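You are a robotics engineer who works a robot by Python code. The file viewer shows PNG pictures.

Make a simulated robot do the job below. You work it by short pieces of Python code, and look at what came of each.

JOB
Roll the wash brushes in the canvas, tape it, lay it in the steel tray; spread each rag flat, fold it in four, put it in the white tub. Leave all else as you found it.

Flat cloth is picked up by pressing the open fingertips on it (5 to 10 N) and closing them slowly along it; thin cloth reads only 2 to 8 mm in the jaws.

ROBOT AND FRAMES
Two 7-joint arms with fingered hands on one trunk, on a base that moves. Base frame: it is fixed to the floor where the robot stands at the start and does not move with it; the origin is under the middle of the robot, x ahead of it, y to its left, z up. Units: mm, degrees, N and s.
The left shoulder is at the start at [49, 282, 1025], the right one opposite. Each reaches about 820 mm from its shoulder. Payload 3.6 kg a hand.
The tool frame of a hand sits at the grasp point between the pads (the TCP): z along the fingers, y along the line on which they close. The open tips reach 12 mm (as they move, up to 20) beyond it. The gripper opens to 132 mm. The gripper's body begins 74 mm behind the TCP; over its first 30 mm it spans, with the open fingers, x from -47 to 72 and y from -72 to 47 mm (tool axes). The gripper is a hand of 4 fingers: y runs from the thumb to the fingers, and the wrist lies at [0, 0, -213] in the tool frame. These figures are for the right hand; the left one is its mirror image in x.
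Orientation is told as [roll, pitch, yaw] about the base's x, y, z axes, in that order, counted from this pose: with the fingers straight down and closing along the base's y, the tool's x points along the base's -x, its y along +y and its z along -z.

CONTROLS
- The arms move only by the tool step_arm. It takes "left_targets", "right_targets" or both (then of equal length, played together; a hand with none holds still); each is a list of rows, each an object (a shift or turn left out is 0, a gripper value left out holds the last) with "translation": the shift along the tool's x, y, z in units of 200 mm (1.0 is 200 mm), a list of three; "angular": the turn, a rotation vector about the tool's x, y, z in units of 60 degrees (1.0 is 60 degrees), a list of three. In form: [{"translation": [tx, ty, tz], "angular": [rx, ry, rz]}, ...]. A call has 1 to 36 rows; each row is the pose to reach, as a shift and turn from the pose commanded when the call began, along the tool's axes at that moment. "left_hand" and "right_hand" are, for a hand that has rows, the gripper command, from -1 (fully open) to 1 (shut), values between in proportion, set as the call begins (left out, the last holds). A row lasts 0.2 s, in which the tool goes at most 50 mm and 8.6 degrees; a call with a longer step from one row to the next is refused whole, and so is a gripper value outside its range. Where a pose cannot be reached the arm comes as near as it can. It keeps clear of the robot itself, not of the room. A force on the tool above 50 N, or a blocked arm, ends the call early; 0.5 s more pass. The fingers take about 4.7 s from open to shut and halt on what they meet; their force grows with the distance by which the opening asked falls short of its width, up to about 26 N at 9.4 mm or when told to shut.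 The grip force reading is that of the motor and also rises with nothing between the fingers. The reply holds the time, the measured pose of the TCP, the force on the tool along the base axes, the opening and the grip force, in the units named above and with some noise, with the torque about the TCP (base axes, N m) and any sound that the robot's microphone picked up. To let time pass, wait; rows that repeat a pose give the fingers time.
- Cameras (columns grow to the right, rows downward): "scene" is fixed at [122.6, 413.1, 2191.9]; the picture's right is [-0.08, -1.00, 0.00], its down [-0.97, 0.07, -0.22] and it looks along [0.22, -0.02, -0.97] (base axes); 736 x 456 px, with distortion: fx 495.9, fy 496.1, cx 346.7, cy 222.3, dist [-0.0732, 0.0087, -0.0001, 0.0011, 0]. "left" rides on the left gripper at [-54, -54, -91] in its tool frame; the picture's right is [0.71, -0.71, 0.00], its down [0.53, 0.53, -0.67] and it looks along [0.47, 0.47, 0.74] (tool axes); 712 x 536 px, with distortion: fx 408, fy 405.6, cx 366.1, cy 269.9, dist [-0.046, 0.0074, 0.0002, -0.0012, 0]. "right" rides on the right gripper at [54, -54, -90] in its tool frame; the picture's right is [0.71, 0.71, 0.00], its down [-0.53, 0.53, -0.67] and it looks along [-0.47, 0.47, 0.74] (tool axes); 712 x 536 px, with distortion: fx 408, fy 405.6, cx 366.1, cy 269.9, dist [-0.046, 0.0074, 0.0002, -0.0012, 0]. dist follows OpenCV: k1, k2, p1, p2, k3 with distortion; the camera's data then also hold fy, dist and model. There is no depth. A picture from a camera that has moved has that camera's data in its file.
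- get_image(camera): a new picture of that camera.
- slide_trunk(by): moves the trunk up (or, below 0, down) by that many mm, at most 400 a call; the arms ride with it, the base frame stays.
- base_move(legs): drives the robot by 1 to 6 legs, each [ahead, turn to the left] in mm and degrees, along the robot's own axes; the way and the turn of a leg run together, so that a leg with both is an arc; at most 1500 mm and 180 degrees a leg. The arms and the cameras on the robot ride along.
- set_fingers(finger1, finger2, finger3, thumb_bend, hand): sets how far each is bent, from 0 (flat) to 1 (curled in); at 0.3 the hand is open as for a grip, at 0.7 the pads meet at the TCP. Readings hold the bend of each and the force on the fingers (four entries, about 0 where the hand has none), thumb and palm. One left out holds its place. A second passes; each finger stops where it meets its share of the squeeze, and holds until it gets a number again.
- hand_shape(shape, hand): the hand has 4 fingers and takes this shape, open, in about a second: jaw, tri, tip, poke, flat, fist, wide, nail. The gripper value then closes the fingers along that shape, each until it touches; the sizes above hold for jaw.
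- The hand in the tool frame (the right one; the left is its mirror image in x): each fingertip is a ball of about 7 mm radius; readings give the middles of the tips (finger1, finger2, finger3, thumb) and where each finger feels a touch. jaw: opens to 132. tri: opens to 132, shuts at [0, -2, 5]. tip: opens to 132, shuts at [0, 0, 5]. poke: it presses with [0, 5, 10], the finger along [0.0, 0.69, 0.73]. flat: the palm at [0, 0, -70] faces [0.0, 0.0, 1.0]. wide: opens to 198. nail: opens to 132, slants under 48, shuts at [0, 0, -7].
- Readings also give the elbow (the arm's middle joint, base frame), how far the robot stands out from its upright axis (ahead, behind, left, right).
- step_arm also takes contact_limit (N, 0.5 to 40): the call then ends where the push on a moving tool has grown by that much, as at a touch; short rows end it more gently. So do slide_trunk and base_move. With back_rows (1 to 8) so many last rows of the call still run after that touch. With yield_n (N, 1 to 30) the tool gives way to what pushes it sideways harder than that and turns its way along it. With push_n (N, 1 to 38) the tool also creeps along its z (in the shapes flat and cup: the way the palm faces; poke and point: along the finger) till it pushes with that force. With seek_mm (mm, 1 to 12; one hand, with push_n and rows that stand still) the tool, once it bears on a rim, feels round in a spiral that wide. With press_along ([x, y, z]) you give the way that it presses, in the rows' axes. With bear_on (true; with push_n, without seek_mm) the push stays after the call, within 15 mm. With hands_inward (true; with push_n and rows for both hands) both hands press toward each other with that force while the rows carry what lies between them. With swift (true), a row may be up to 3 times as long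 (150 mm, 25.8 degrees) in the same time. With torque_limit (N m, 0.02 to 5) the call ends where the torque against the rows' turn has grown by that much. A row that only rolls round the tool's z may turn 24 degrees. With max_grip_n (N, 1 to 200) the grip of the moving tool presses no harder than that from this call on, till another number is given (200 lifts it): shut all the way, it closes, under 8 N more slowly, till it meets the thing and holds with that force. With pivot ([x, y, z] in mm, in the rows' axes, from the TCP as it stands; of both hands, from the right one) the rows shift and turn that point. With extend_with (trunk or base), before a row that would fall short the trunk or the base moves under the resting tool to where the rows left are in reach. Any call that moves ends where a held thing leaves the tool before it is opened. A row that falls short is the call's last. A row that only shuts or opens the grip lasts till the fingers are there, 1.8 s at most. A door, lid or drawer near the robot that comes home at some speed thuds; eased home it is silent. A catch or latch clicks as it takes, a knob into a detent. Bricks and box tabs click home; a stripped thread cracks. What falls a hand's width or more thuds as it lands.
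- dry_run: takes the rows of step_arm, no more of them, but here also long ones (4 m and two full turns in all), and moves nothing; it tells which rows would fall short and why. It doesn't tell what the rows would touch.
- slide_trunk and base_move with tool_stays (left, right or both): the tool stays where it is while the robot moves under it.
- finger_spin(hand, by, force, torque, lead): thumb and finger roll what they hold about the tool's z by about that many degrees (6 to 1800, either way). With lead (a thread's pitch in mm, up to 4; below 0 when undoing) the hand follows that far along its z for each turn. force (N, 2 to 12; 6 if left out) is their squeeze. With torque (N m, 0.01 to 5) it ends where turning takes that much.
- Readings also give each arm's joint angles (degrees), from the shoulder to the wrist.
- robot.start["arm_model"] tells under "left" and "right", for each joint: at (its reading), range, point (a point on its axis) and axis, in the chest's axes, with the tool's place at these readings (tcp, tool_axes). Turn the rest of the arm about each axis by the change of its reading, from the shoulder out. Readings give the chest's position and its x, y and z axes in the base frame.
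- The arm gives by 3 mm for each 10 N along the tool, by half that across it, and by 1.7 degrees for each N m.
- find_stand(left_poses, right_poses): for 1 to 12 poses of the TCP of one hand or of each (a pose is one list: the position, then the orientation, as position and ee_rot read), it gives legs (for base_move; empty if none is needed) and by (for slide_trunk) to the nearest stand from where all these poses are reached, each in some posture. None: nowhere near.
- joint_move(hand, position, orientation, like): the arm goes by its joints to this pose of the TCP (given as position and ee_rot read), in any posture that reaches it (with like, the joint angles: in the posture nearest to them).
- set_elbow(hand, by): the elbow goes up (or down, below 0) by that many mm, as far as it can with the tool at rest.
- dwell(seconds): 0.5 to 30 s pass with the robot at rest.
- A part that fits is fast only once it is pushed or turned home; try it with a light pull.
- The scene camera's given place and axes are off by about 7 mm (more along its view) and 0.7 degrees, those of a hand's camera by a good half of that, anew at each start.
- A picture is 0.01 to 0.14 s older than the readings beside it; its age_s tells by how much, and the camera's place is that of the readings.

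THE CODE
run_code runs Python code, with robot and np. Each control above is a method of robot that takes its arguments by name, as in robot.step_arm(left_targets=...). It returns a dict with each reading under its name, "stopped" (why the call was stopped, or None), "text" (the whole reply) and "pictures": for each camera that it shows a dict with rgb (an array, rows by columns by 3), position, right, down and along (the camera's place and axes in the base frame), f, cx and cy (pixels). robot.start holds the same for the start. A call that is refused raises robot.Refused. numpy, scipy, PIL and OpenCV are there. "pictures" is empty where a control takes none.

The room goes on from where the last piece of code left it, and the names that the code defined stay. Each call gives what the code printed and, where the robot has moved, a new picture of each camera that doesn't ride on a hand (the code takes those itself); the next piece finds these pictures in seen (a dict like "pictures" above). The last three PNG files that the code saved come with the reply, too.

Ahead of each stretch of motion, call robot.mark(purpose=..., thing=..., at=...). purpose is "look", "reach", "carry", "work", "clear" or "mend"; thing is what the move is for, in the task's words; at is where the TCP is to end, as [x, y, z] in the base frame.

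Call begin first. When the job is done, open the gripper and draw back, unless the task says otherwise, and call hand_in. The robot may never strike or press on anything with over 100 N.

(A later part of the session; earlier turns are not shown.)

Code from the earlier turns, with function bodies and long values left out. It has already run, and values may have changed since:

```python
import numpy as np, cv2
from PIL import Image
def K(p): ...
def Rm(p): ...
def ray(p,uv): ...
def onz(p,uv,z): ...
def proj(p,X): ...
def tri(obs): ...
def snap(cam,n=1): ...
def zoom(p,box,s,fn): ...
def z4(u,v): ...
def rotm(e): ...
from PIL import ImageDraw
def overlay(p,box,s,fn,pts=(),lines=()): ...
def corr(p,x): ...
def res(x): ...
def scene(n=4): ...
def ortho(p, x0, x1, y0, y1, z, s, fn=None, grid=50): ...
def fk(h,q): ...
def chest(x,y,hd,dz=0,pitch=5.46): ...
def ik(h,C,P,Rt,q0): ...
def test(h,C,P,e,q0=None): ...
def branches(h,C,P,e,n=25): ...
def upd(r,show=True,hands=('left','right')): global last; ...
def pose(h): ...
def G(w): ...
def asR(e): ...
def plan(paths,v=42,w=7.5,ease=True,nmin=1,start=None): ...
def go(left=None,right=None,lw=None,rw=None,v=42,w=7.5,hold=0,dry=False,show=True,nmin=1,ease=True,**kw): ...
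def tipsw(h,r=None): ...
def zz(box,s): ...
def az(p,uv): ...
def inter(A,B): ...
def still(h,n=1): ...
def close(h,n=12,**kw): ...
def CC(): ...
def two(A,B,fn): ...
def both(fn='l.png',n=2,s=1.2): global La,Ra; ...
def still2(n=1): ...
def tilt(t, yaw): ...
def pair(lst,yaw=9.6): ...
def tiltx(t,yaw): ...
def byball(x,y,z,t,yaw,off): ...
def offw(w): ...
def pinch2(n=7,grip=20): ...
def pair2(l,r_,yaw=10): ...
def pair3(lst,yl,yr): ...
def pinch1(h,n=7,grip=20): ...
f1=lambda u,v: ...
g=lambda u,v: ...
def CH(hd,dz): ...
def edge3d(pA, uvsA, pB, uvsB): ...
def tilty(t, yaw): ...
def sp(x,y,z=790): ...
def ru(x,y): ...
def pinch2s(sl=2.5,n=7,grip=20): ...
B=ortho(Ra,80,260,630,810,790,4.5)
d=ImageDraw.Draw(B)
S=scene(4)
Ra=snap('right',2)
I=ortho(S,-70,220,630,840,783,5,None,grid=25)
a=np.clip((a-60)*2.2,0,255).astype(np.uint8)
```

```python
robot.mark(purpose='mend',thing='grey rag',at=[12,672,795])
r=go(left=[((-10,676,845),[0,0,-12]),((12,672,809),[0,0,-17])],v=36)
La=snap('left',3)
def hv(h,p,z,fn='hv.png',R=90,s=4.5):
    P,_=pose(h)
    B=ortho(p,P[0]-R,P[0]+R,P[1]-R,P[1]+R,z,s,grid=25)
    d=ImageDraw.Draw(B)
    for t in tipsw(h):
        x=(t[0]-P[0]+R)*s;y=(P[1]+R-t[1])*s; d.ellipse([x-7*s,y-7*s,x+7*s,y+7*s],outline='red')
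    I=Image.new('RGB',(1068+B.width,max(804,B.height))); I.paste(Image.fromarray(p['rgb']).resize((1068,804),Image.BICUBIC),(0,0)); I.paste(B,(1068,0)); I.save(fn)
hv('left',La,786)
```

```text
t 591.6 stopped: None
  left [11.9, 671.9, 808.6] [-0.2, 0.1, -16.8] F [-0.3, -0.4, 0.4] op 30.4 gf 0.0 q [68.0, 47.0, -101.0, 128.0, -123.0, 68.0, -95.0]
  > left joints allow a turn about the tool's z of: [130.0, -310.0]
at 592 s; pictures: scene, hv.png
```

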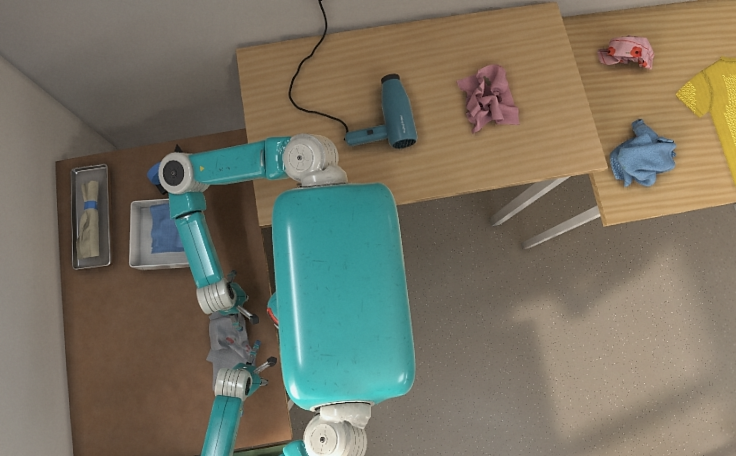

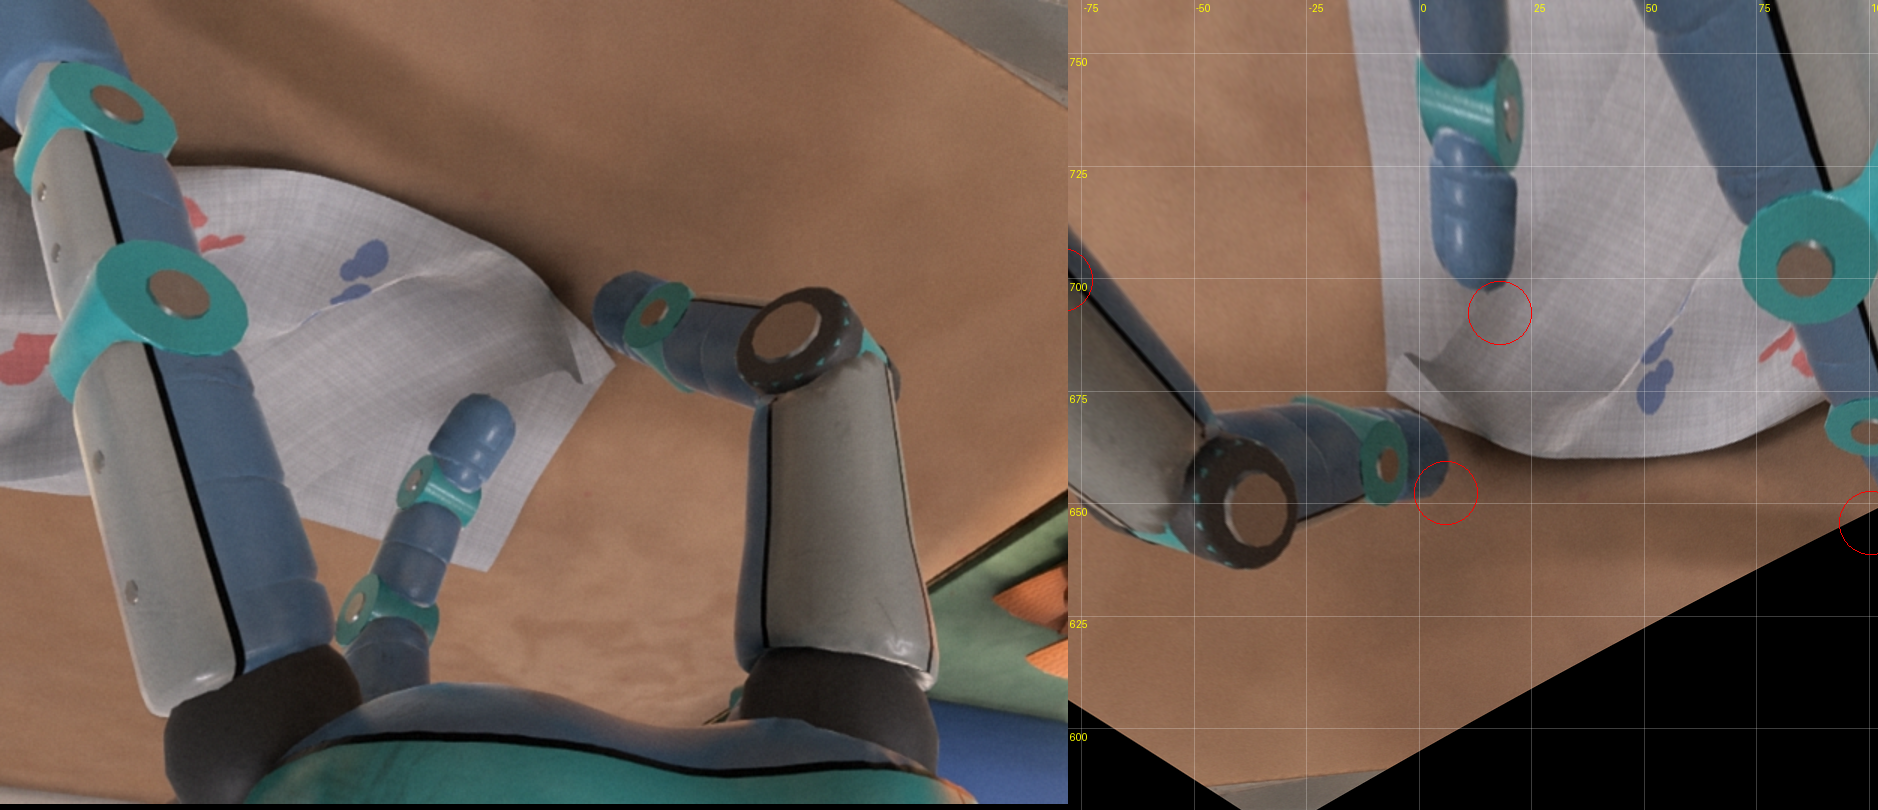

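```python
r=go(left=[((19,668,795),[0,0,-17])],v=20,show=False)
pinch1('left',n=7)
robot.mark(purpose='mend',thing='grey rag',at=[-5,715,900])
r=go(left=[((16,672,825),[0,0,-12]),((3,700,875),[0,0,-2])],right=[((215,702,858),[0,0,2]),((215,707,879),[0,0,0])],v=22)
both('b.png',s=1.25)
```

```text
t 595.9 stopped: None
  left [19.8, 668.0, 794.7] [0.1, 0.0, -17.3] F [-0.8, -0.6, 6.5] op 0.0 gf 20.5 q [66.0, 45.0, -102.0, 126.0, -126.0, 68.0, -95.0]
  > left joints allow a turn about the tool's z of: [130.0, -320.0]
t 597.6 stopped: None
  left [2.3, 700.4, 872.7] [-0.2, 0.0, -1.7] F [-0.3, -1.1, -0.1] op 0.0 gf 19.8 q [73.0, 54.0, -93.0, 131.0, -112.0, 72.0, -87.0]
  right [215.0, 707.7, 878.9] [0.1, -0.1, 0.0] F [-0.4, 0.2, -0.1] op 0.0 gf 19.9 q [73.0, 24.0, -84.0, 112.0, 71.0, -84.0, 105.0]
  > left joints allow a turn about the tool's z of: [90.0, -280.0]
  > right joints allow a turn about the tool's z of: [80.0, -280.0]
at 598 s; pictures: scene, b.png
```

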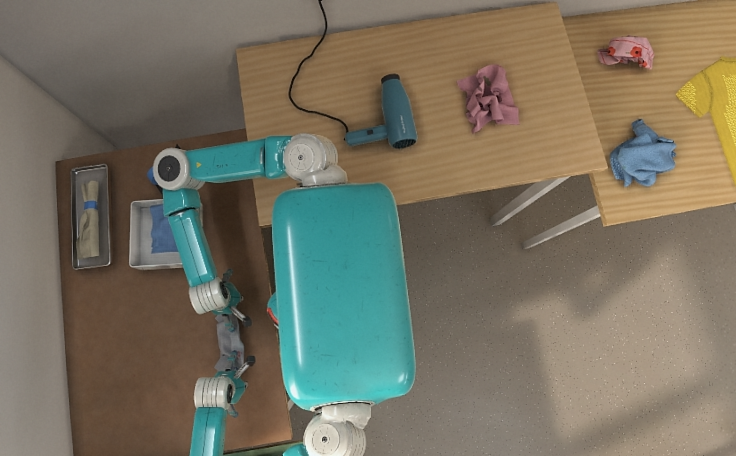

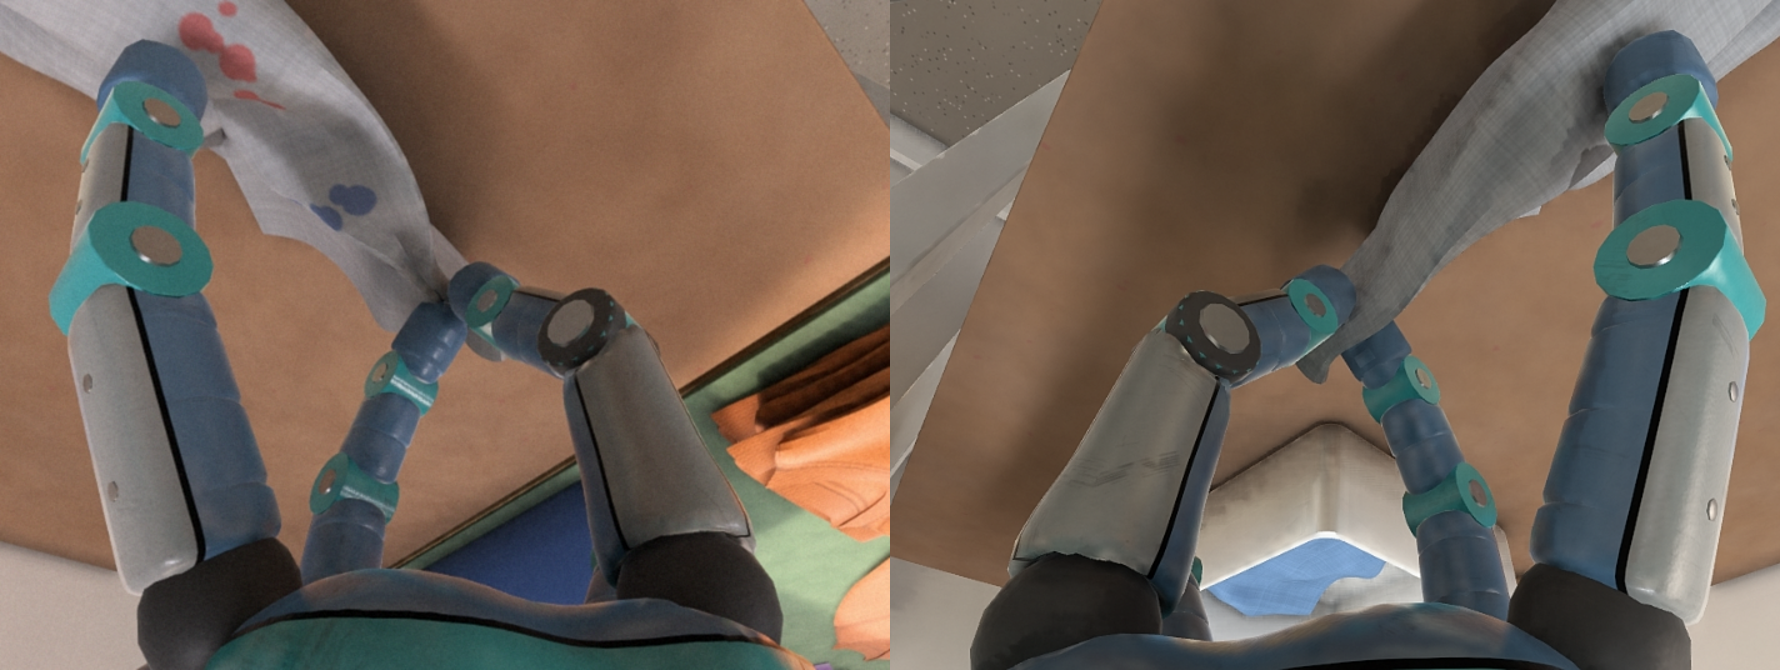

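```python
robot.mark(purpose='mend',thing='grey rag',at=[-30,840,960])
r=go(left=[((-8,725,930),[0,0,0]),((-22,790,965),[0,0,0]),((-30,840,962),[0,0,0])],right=[((210,732,934),[0,0,0]),((199,797,969),[0,0,0]),((192,847,966),[0,0,0])],v=30)
both('b.png',s=1.25)
S=scene(4); I=ortho(S,-120,300,700,1000,860,3,'s.png')
```

```text
t 599.7 stopped: None
  left [-30.2, 839.3, 962.4] [0.1, 0.1, -0.1] F [0.3, -1.2, 0.4] op 0.0 gf 19.7 q [83.0, 58.0, -85.0, 108.0, -89.0, 76.0, -115.0]
  right [193.3, 847.9, 966.1] [0.1, -0.1, 0.1] F [-0.5, 0.3, 0.1] op 0.0 gf 20.6 q [83.0, 22.0, -73.0, 85.0, 84.0, -88.0, 79.0]
  > left joints allow a turn about the tool's z of: [50.0, -280.0]
  > right joints allow a turn about the tool's z of: [90.0, -250.0]
at 601 s; pictures: scene, b.png, s.png
```

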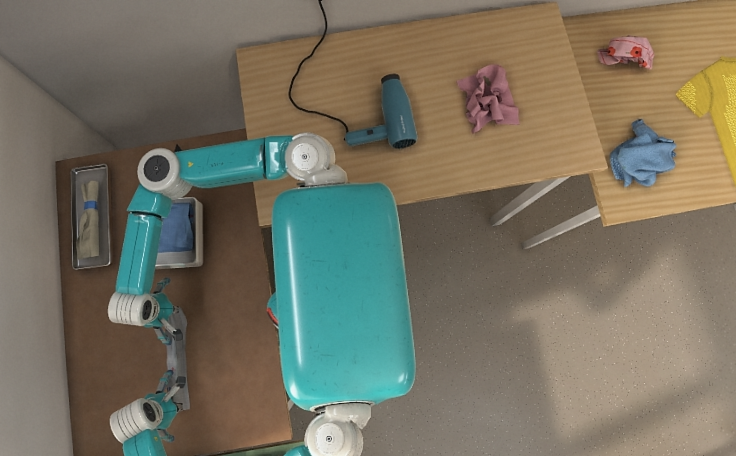

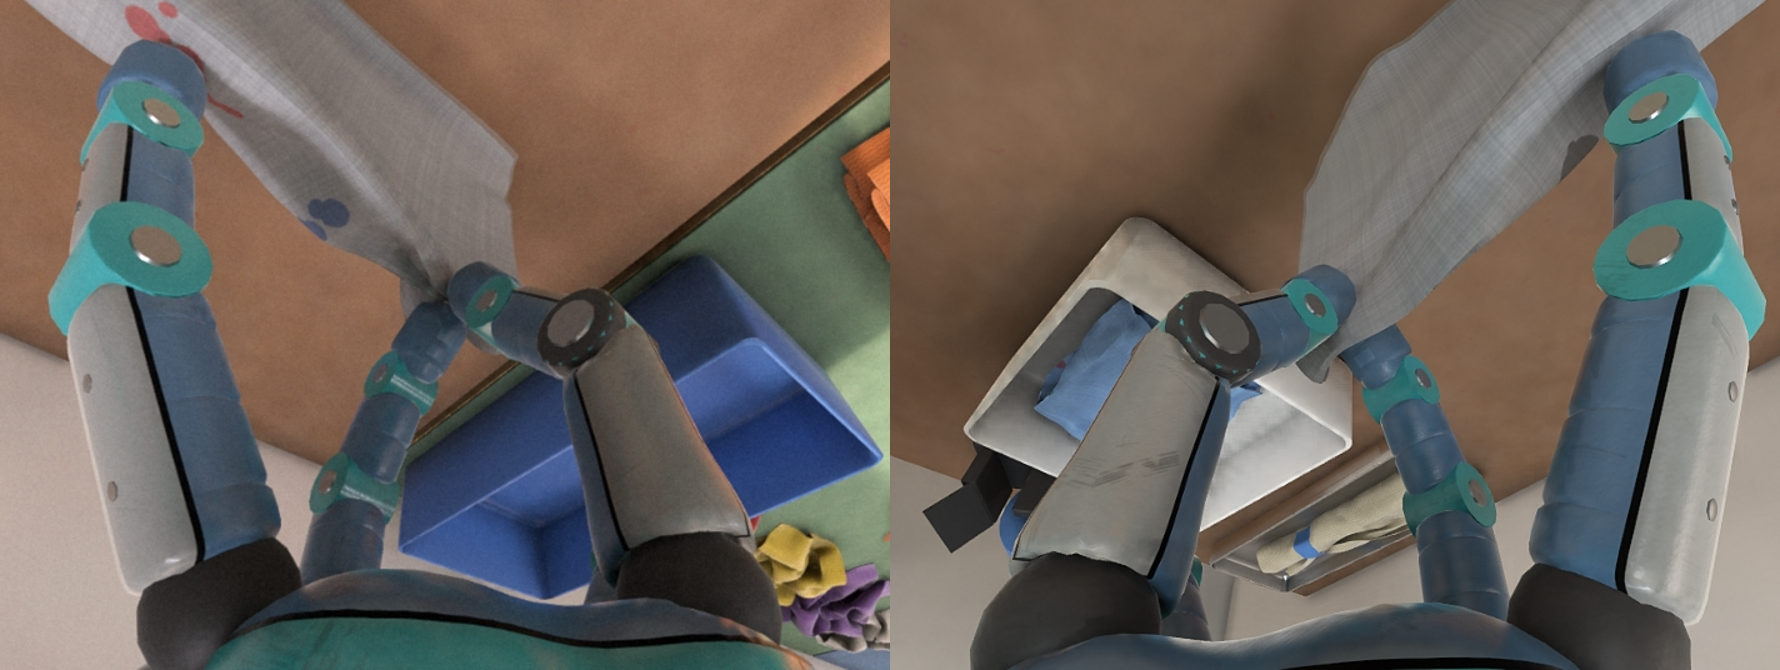

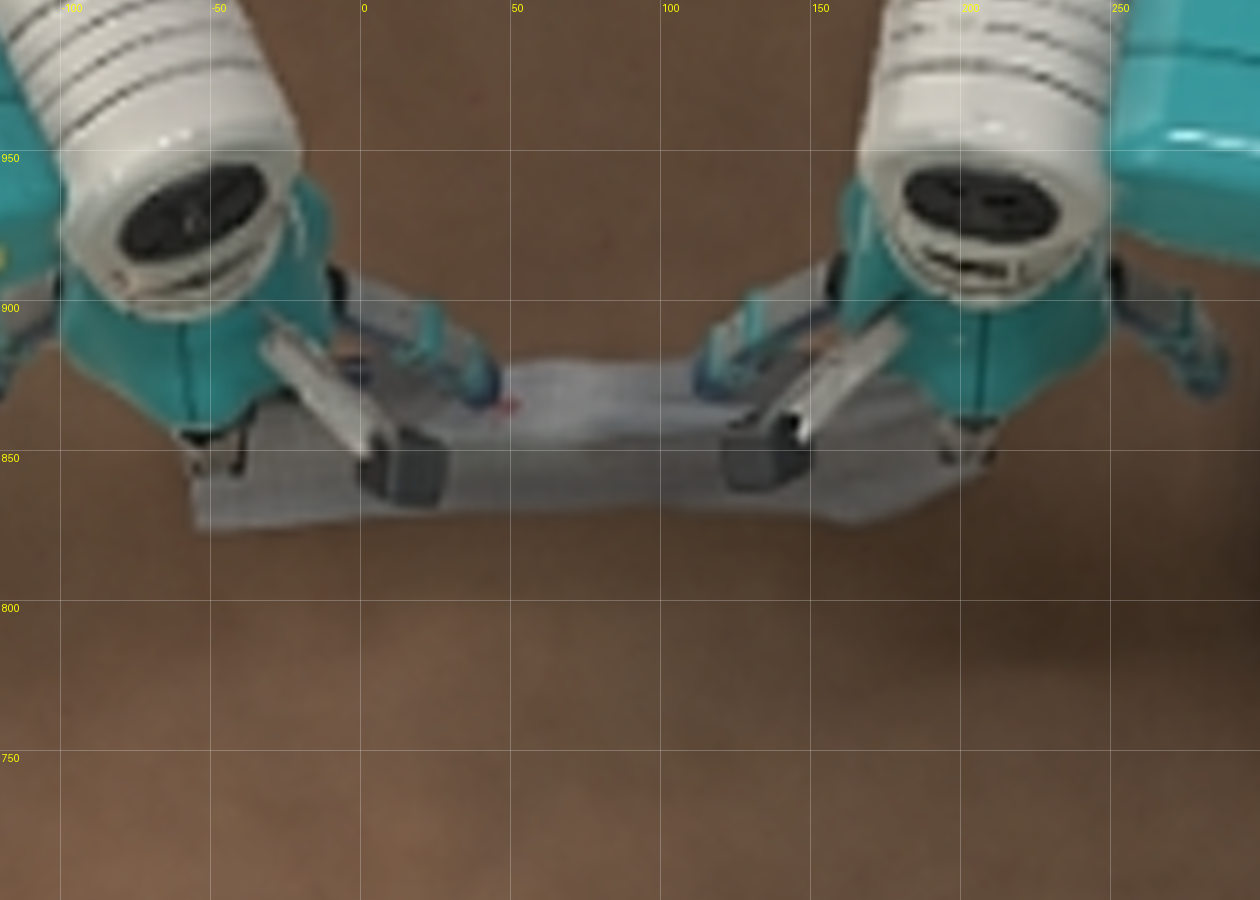

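```python
robot.mark(purpose='work',thing='grey rag',at=[-30,682,805])
path=[(838,918,0),(792,880,-2),(748,850,-4),(712,820,-6),(682,805,-8)]
r=go(left=[((-30,y,z),tiltx(t,0)) for y,z,t in path],right=[((193,y+7,z+4),tiltx(t,0)) for y,z,t in path],v=24)
both('b.png',s=1.25)
S=scene(4); I=ortho(S,-120,300,620,900,783,3,'s.png')
```

```text
t 603.5 stopped: None
  left [-29.1, 682.2, 804.3] [7.8, -0.2, 0.1] F [-0.1, -0.2, 0.5] op 0.0 gf 20.4 q [60.0, 56.0, -100.0, 132.0, -137.0, 70.0, -80.0]
  right [191.4, 687.6, 810.1] [7.7, 0.2, -0.2] F [-0.2, 0.4, -0.1] op 0.0 gf 19.6 q [68.0, 15.0, -93.0, 108.0, 54.0, -82.0, 113.0]
  > left joints allow a turn about the tool's z of: [140.0, -310.0]
  > right joints allow a turn about the tool's z of: [110.0, -210.0]
at 604 s; pictures: scene, b.png, s.png
```

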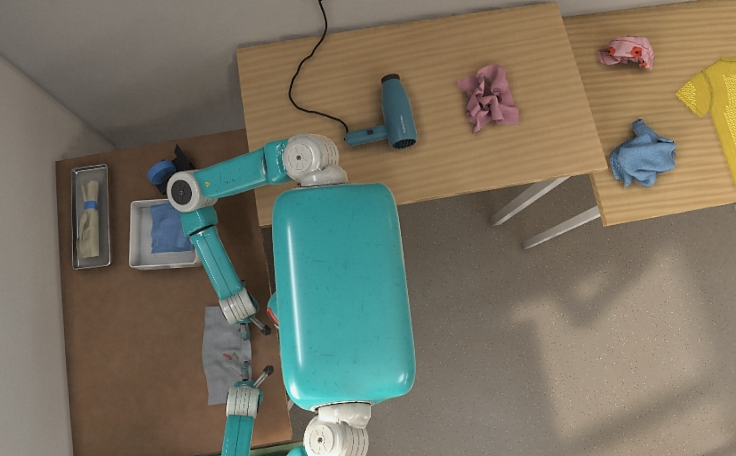

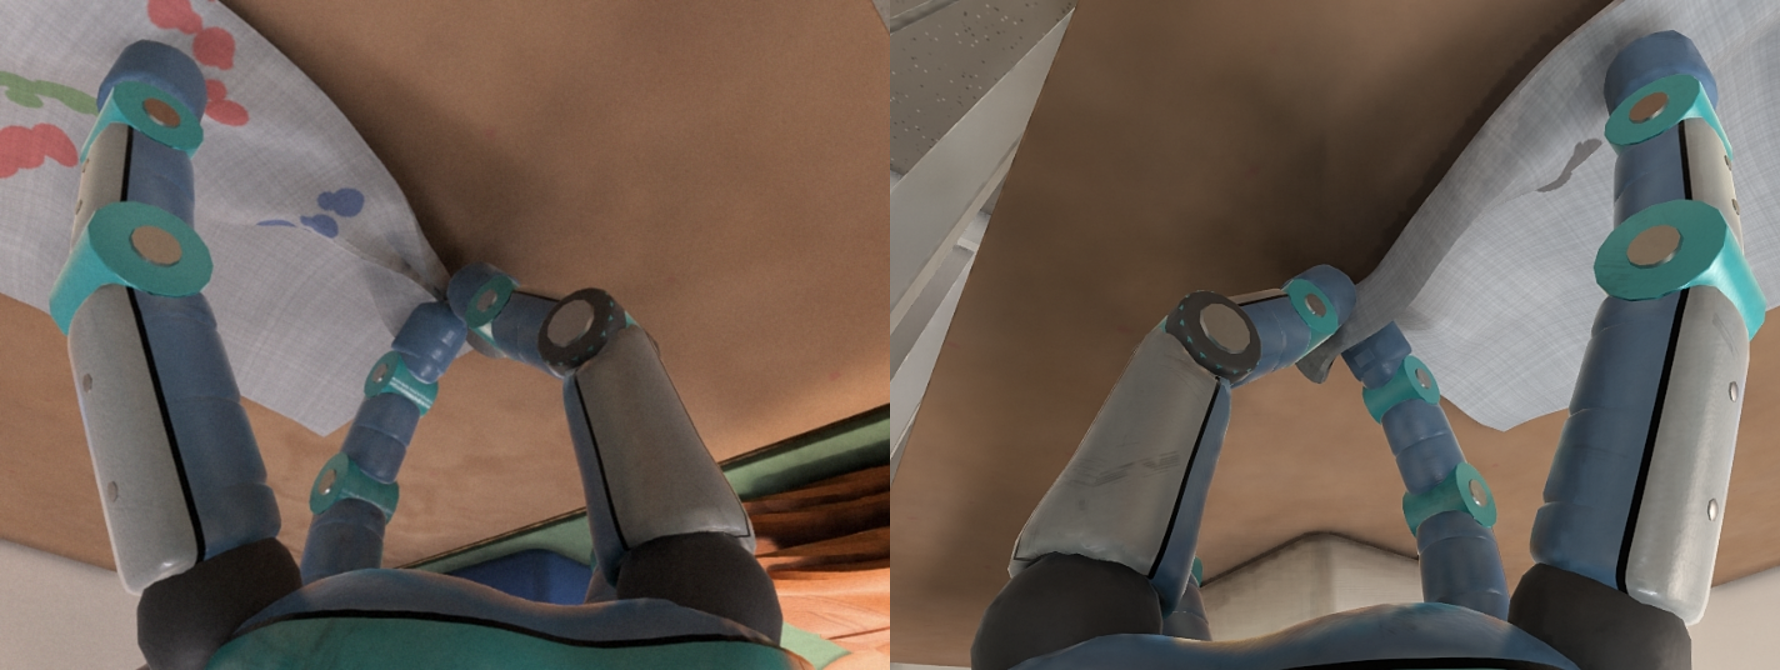

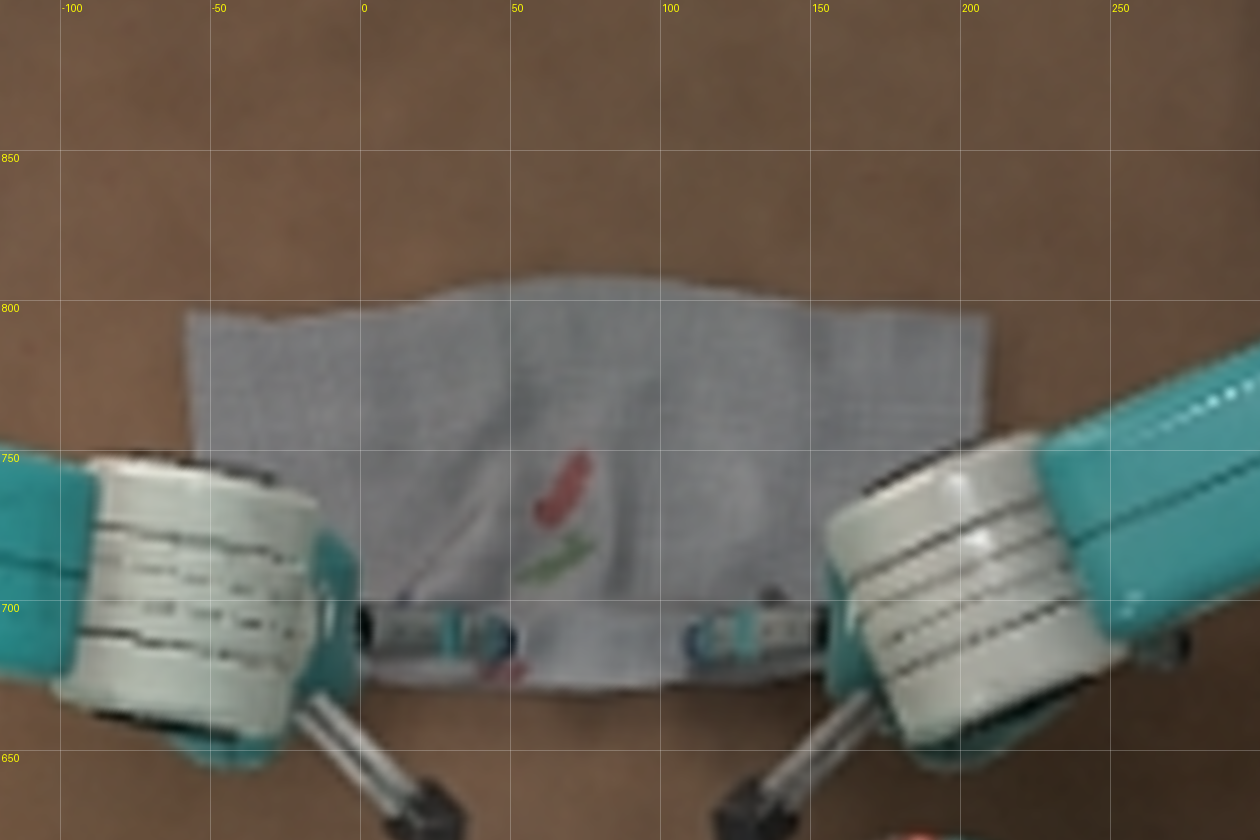

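```python
robot.mark(purpose='clear',thing='grey rag',at=[-75,690,870])
r=go(left=[((-30,672,804),tiltx(-8,0))],right=[((192,678,809),tiltx(-8,0))],lw=24,rw=24,nmin=5,ease=False,show=False)
r=go(left=[((-40,664,825),tiltx(-5,0)),((-105,690,880),[0,0,0])],right=[((200,670,830),tiltx(-5,0)),((205,705,890),[0,0,35])],v=34)
both('b.png',s=1.25)
S=scene(4); I=ortho(S,-120,300,620,900,783,3,'s.png')
```

```text
t 607.0 stopped: None
  left [-104.0, 690.3, 880.8] [0.3, 0.3, -0.2] F [-0.4, -0.7, 0.3] op 25.2 gf 0.0 q [70.0, 76.0, -97.0, 137.0, -112.0, 65.0, -101.0]
  right [204.3, 705.4, 890.3] [0.0, 0.1, 35.0] F [-0.3, 0.2, 0.0] op 24.5 gf 0.0 q [79.0, 23.0, -86.0, 112.0, 75.0, -80.0, 72.0]
  > left joints allow a turn about the tool's z of: [70.0, -280.0]
  > right joints allow a turn about the tool's z of: [110.0, -240.0]
at 607 s; pictures: scene, b.png, s.png
```

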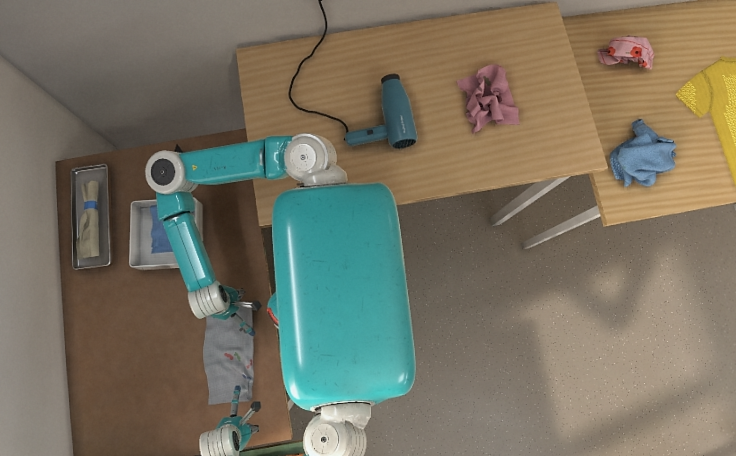

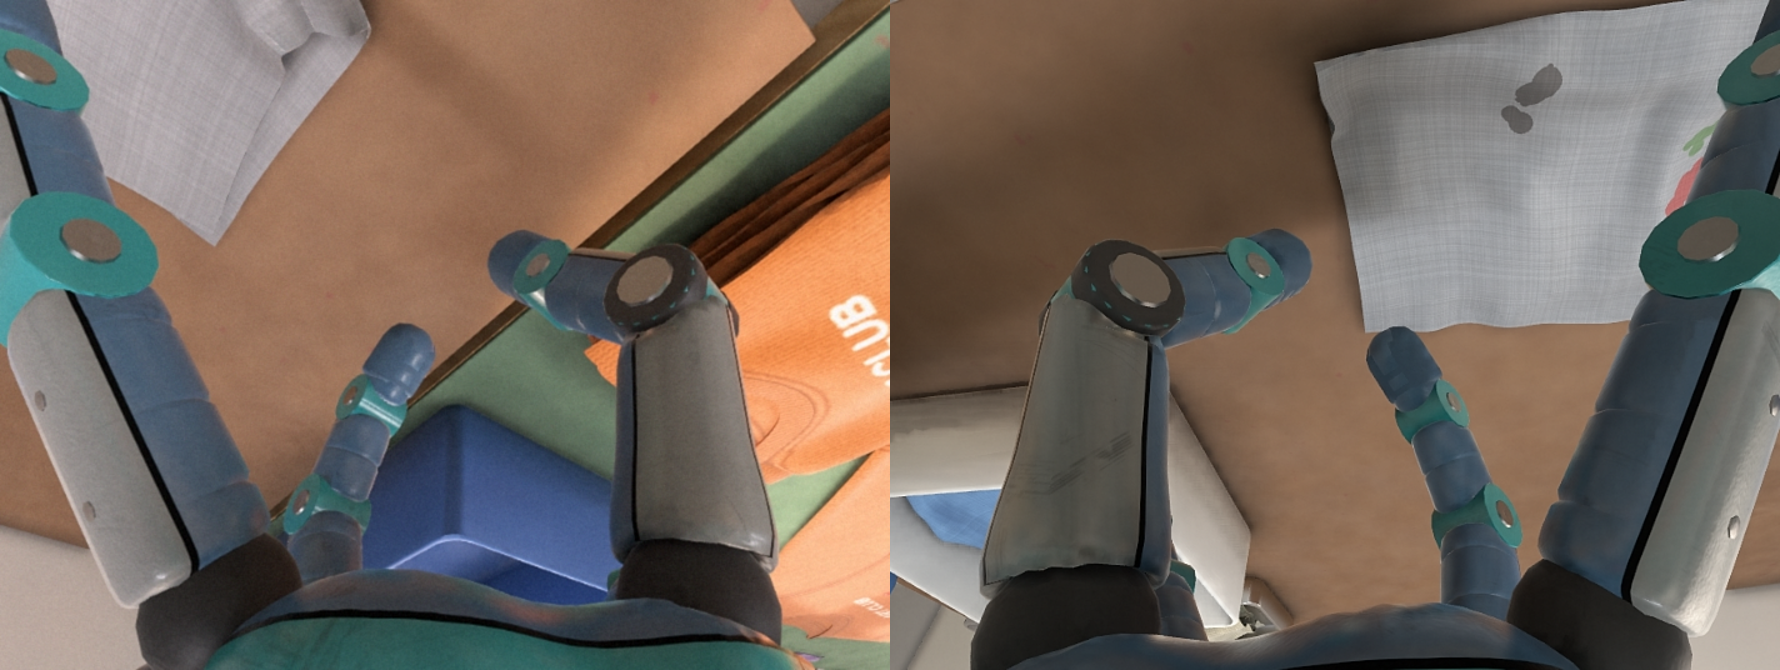

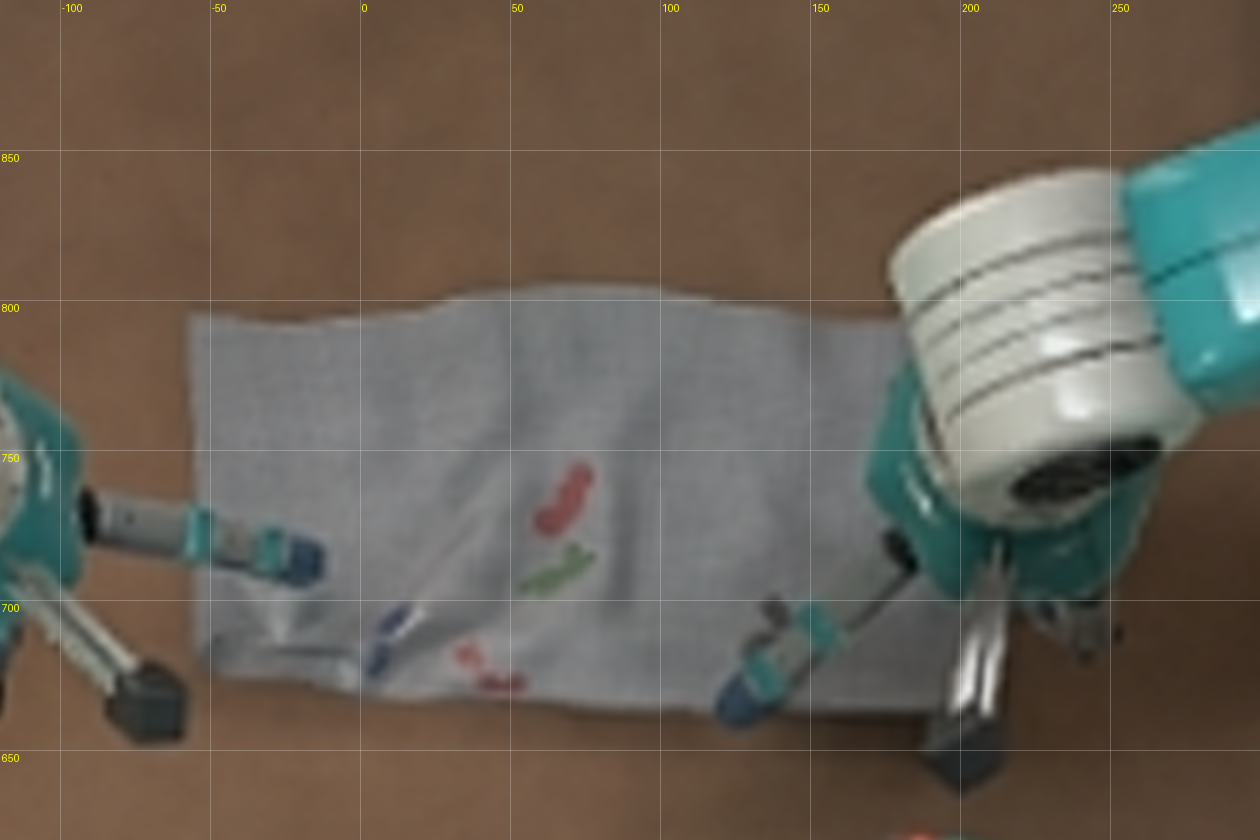

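```python
La=snap('left',4);Ra=snap('right',4)
A=ortho(La,-90,50,660,820,783,5.5,grid=25); B=ortho(Ra,80,240,650,820,787,5.2,grid=25)
def enh(I,lo=60,g=1.8): 
    a=np.array(I).astype(float); return Image.fromarray(np.clip((a-lo)*g,0,255).astype(np.uint8))
def side(ims,fn):
    W=sum(i.width for i in ims);H=max(i.height for i in ims); I=Image.new('RGB',(W,H));x=0
    for i in ims: I.paste(i,(x,0));x+=i.width
    I.save(fn)
side([enh(A),enh(B,40,2)],'o.png')
```

```text
at 607 s; pictures: o.png
```

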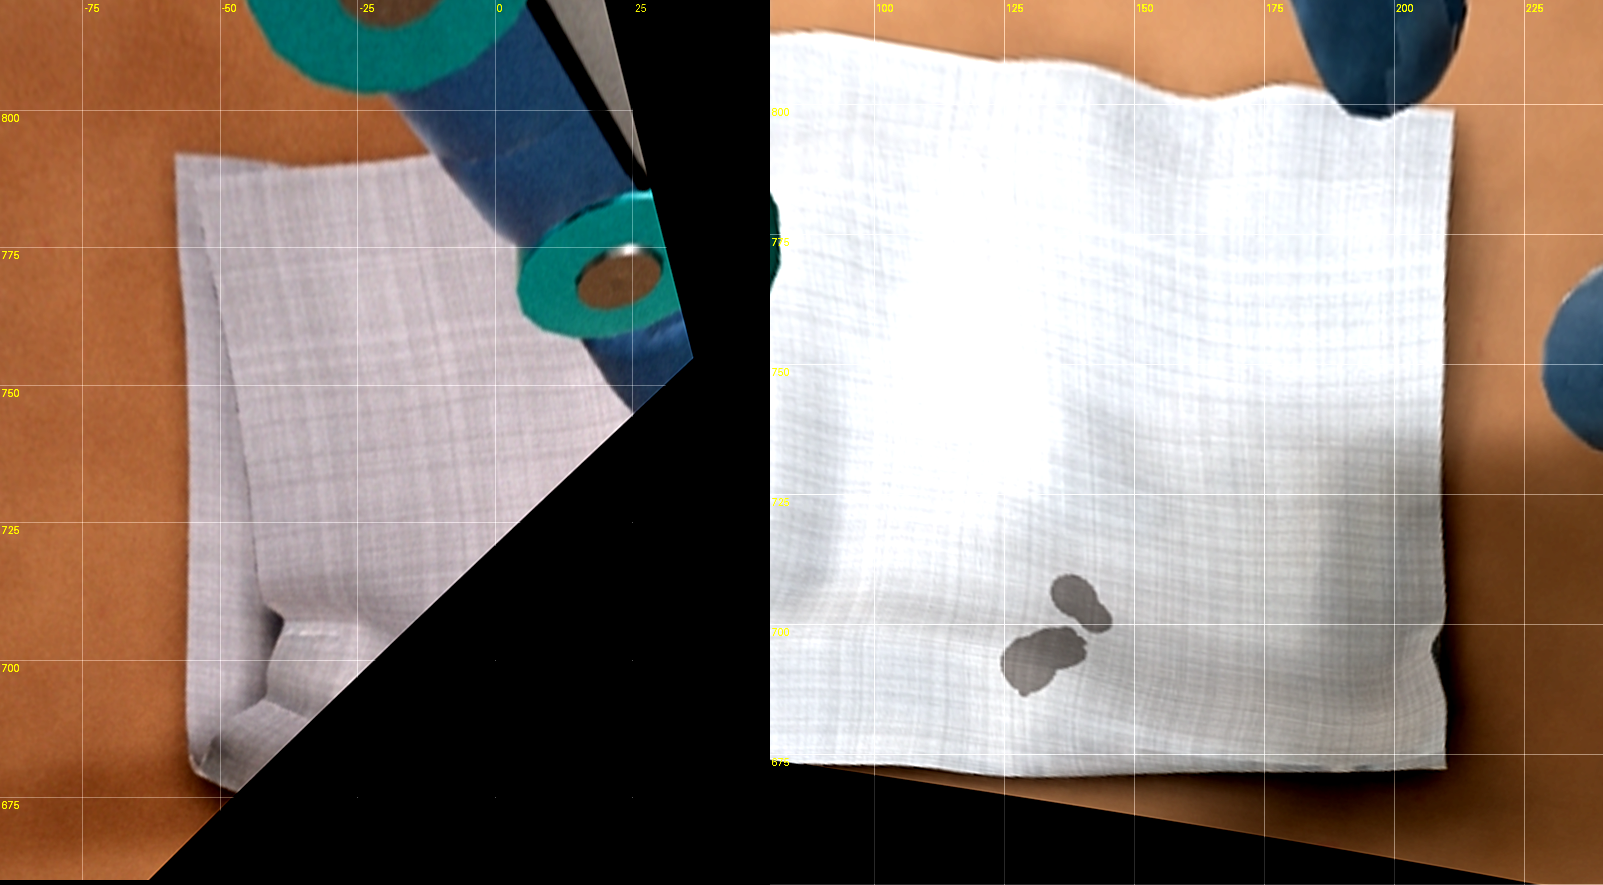

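```python
robot.mark(purpose='reach',thing='grey rag',at=[76,735,800])
r=go(right=[((130,725,870),[0,0,70]),((76,735,812),[0,0,90])],left=[((-125,700,895),[0,0,0]),((-135,705,900),[0,0,0])],rw=48,v=36,w=8)
print(np.round(tipsw('right')))
Ra=snap('right',3); hv('right',Ra,788,R=110,s=3.7)
```

```text
t 609.1 stopped: None
  left [-135.5, 704.8, 900.2] [-0.3, -0.1, -0.1] F [-0.4, -0.6, 0.3] op 25.2 gf 0.0 q [72.0, 82.0, -96.0, 134.0, -105.0, 64.0, -112.0]
  right [76.5, 734.4, 811.3] [0.1, -0.2, 90.2] F [-0.3, 0.1, 0.3] op 48.3 gf 0.1 q [78.0, -4.0, -92.0, 72.0, 77.0, -72.0, 4.0]
  > left joints allow a turn about the tool's z of: [60.0, -280.0]
  > right joints allow a turn about the tool's z of: [170.0, -170.0]
[[ 76. 638. 820.]
 [ 45. 735. 806.]
 [ 76. 828. 820.]
 [108. 735. 806.]]
at 609 s; pictures: scene, hv.png
```

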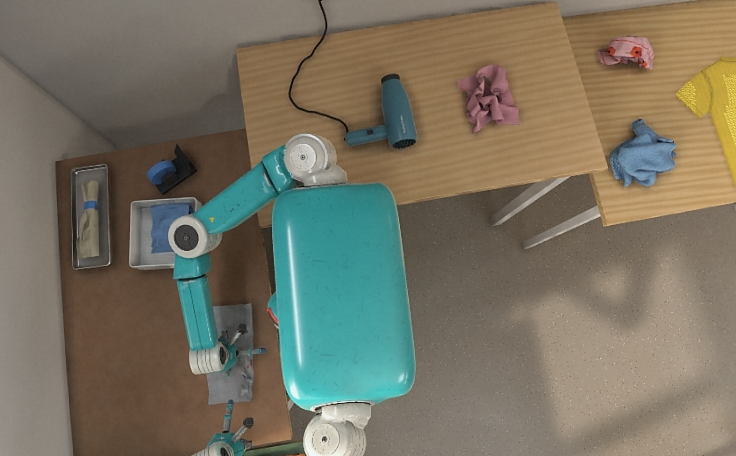

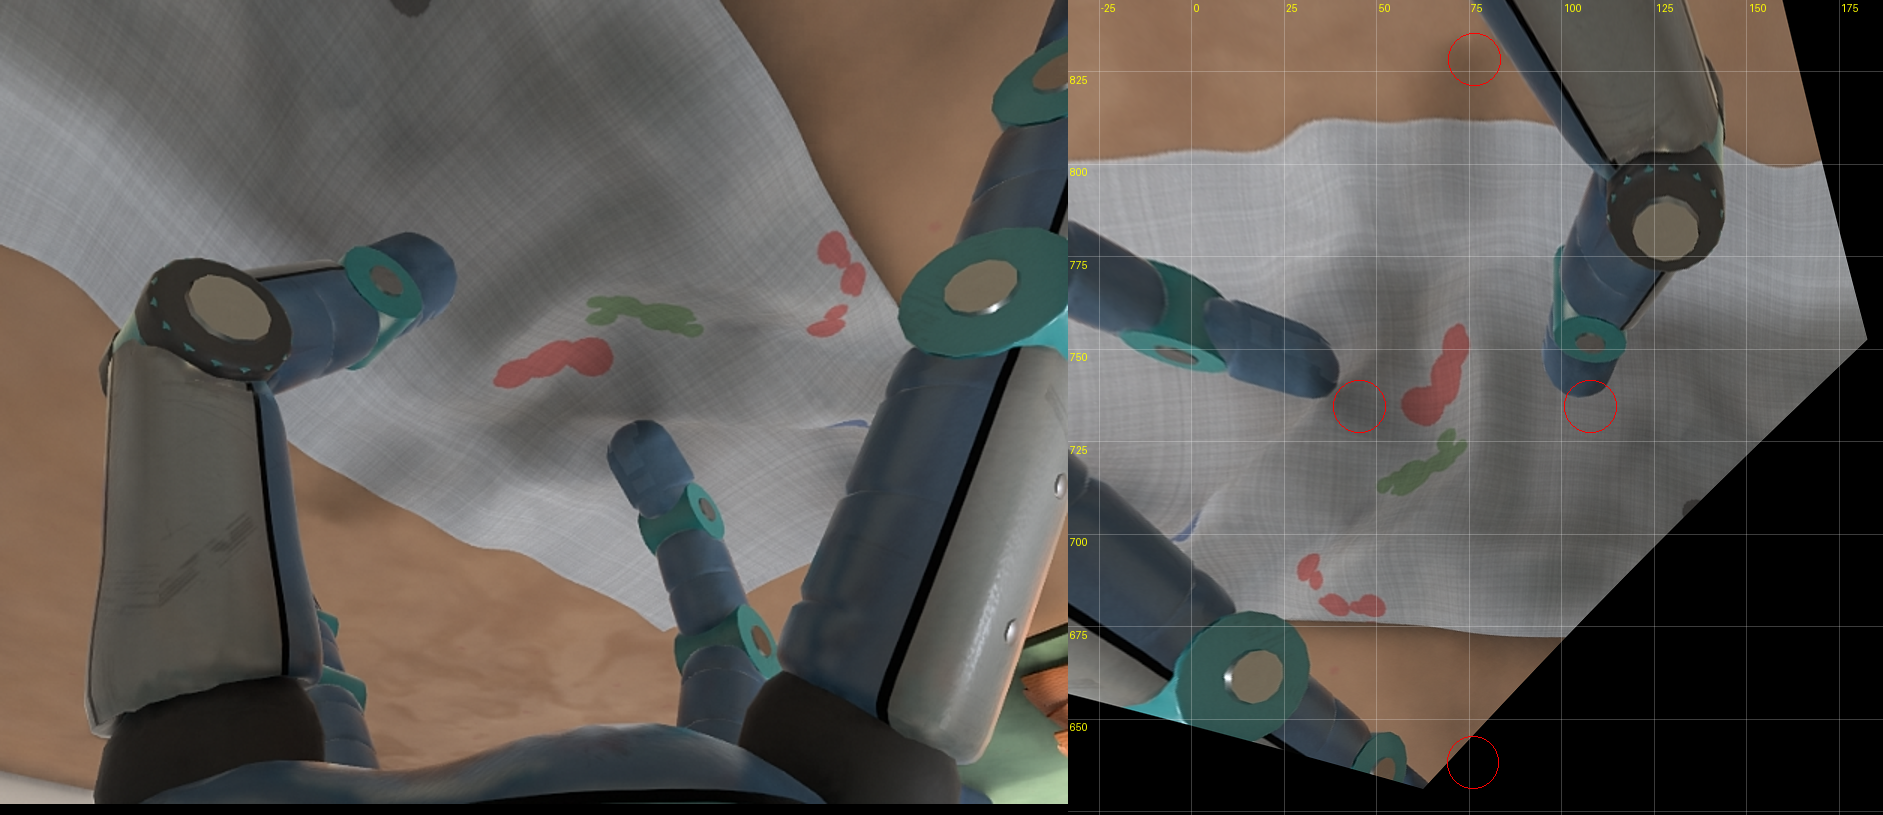

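```python
robot.mark(purpose='work',thing='grey rag',at=[76,737,797])
r=go(right=[((76,737,800),[0,0,90])],v=20,show=False)
pinch1('right',n=9)
both('b.png',s=1.25)
S=scene(4); I=ortho(S,-120,300,620,900,783,3,'s.png')
```

```text
t 614.0 stopped: None
  right [75.1, 737.2, 797.1] [-0.2, 0.2, 90.0] F [-0.6, 1.1, 10.2] op 1.0 gf 20.2 q [78.0, -5.0, -93.0, 68.0, 78.0, -70.0, 2.0]
  > right joints allow a turn about the tool's z of: [170.0, -120.0]
at 614 s; pictures: scene, b.png, s.png
```

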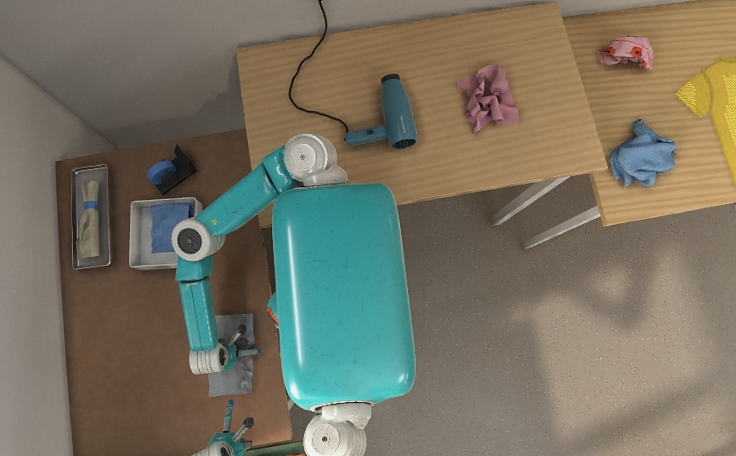

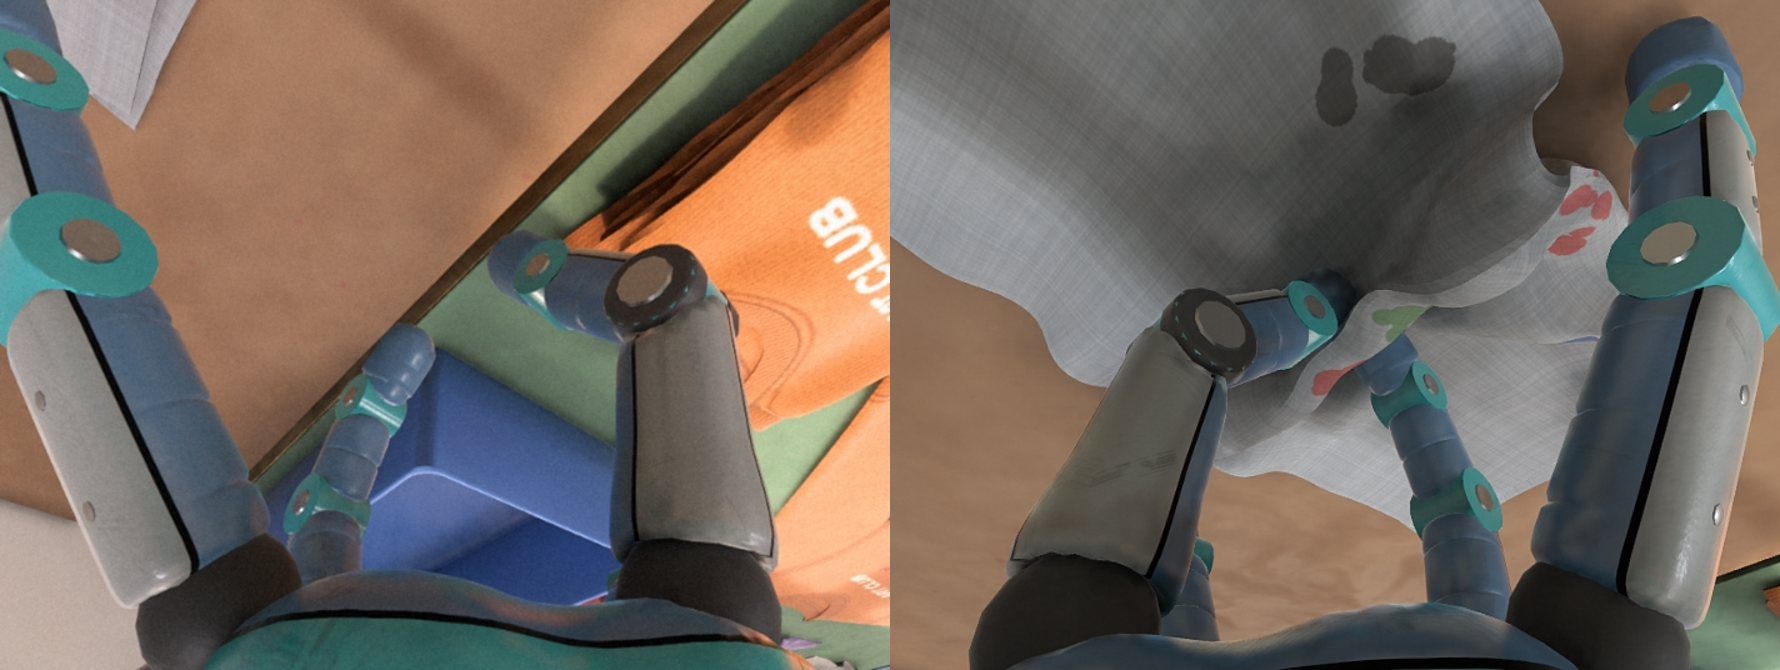

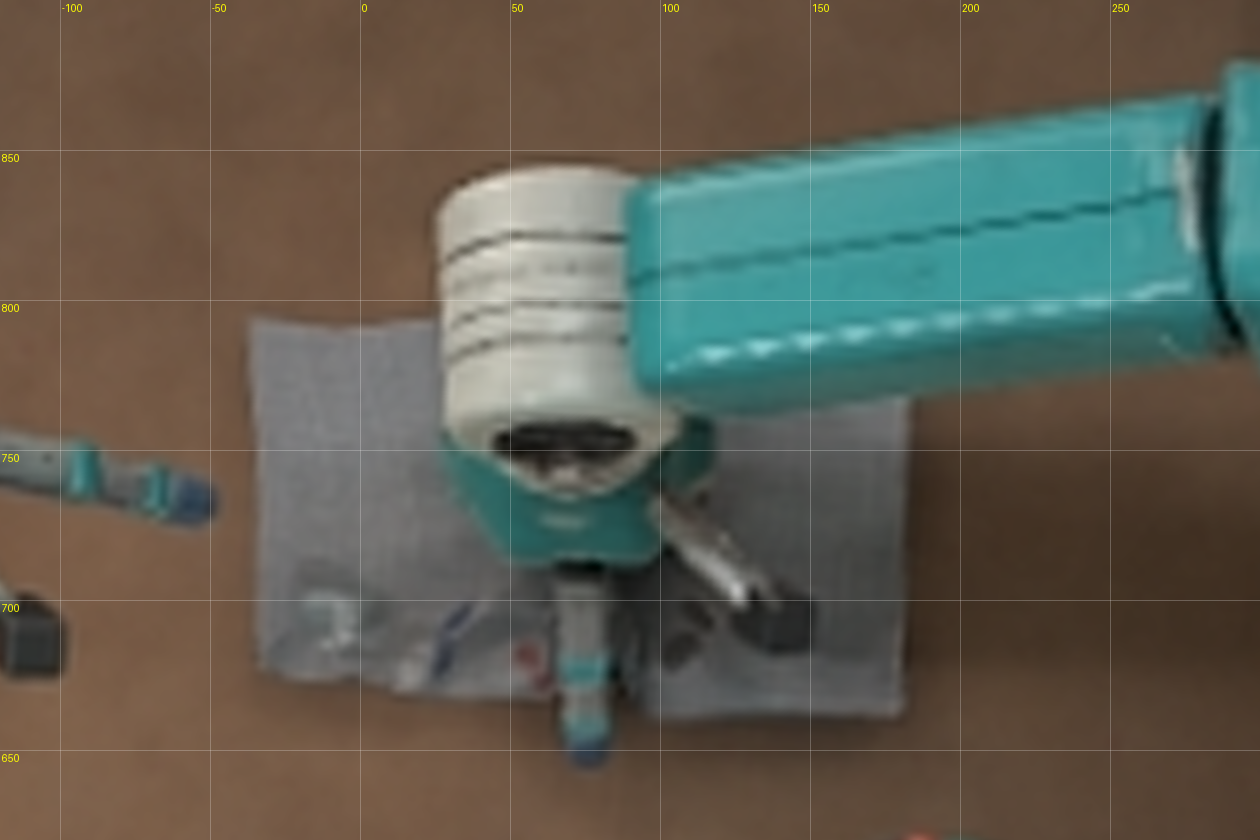

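```python
robot.mark(purpose='work',thing='grey rag',at=[76,737,952])
r=go(right=[((76,737,850),[0,0,90])],v=16)
both('b.png',s=1.25)
S=scene(4); I=ortho(S,-120,300,620,900,783,3,'s.png')
```

```text
t 615.5 stopped: None
  right [77.6, 737.0, 846.5] [-0.3, -0.2, 90.1] F [-0.3, 0.3, -0.2] op 1.0 gf 19.7 q [82.0, -2.0, -89.0, 75.0, 80.0, -75.0, 5.0]
  > right joints allow a turn about the tool's z of: [170.0, -170.0]
at 616 s; pictures: scene, b.png, s.png
```

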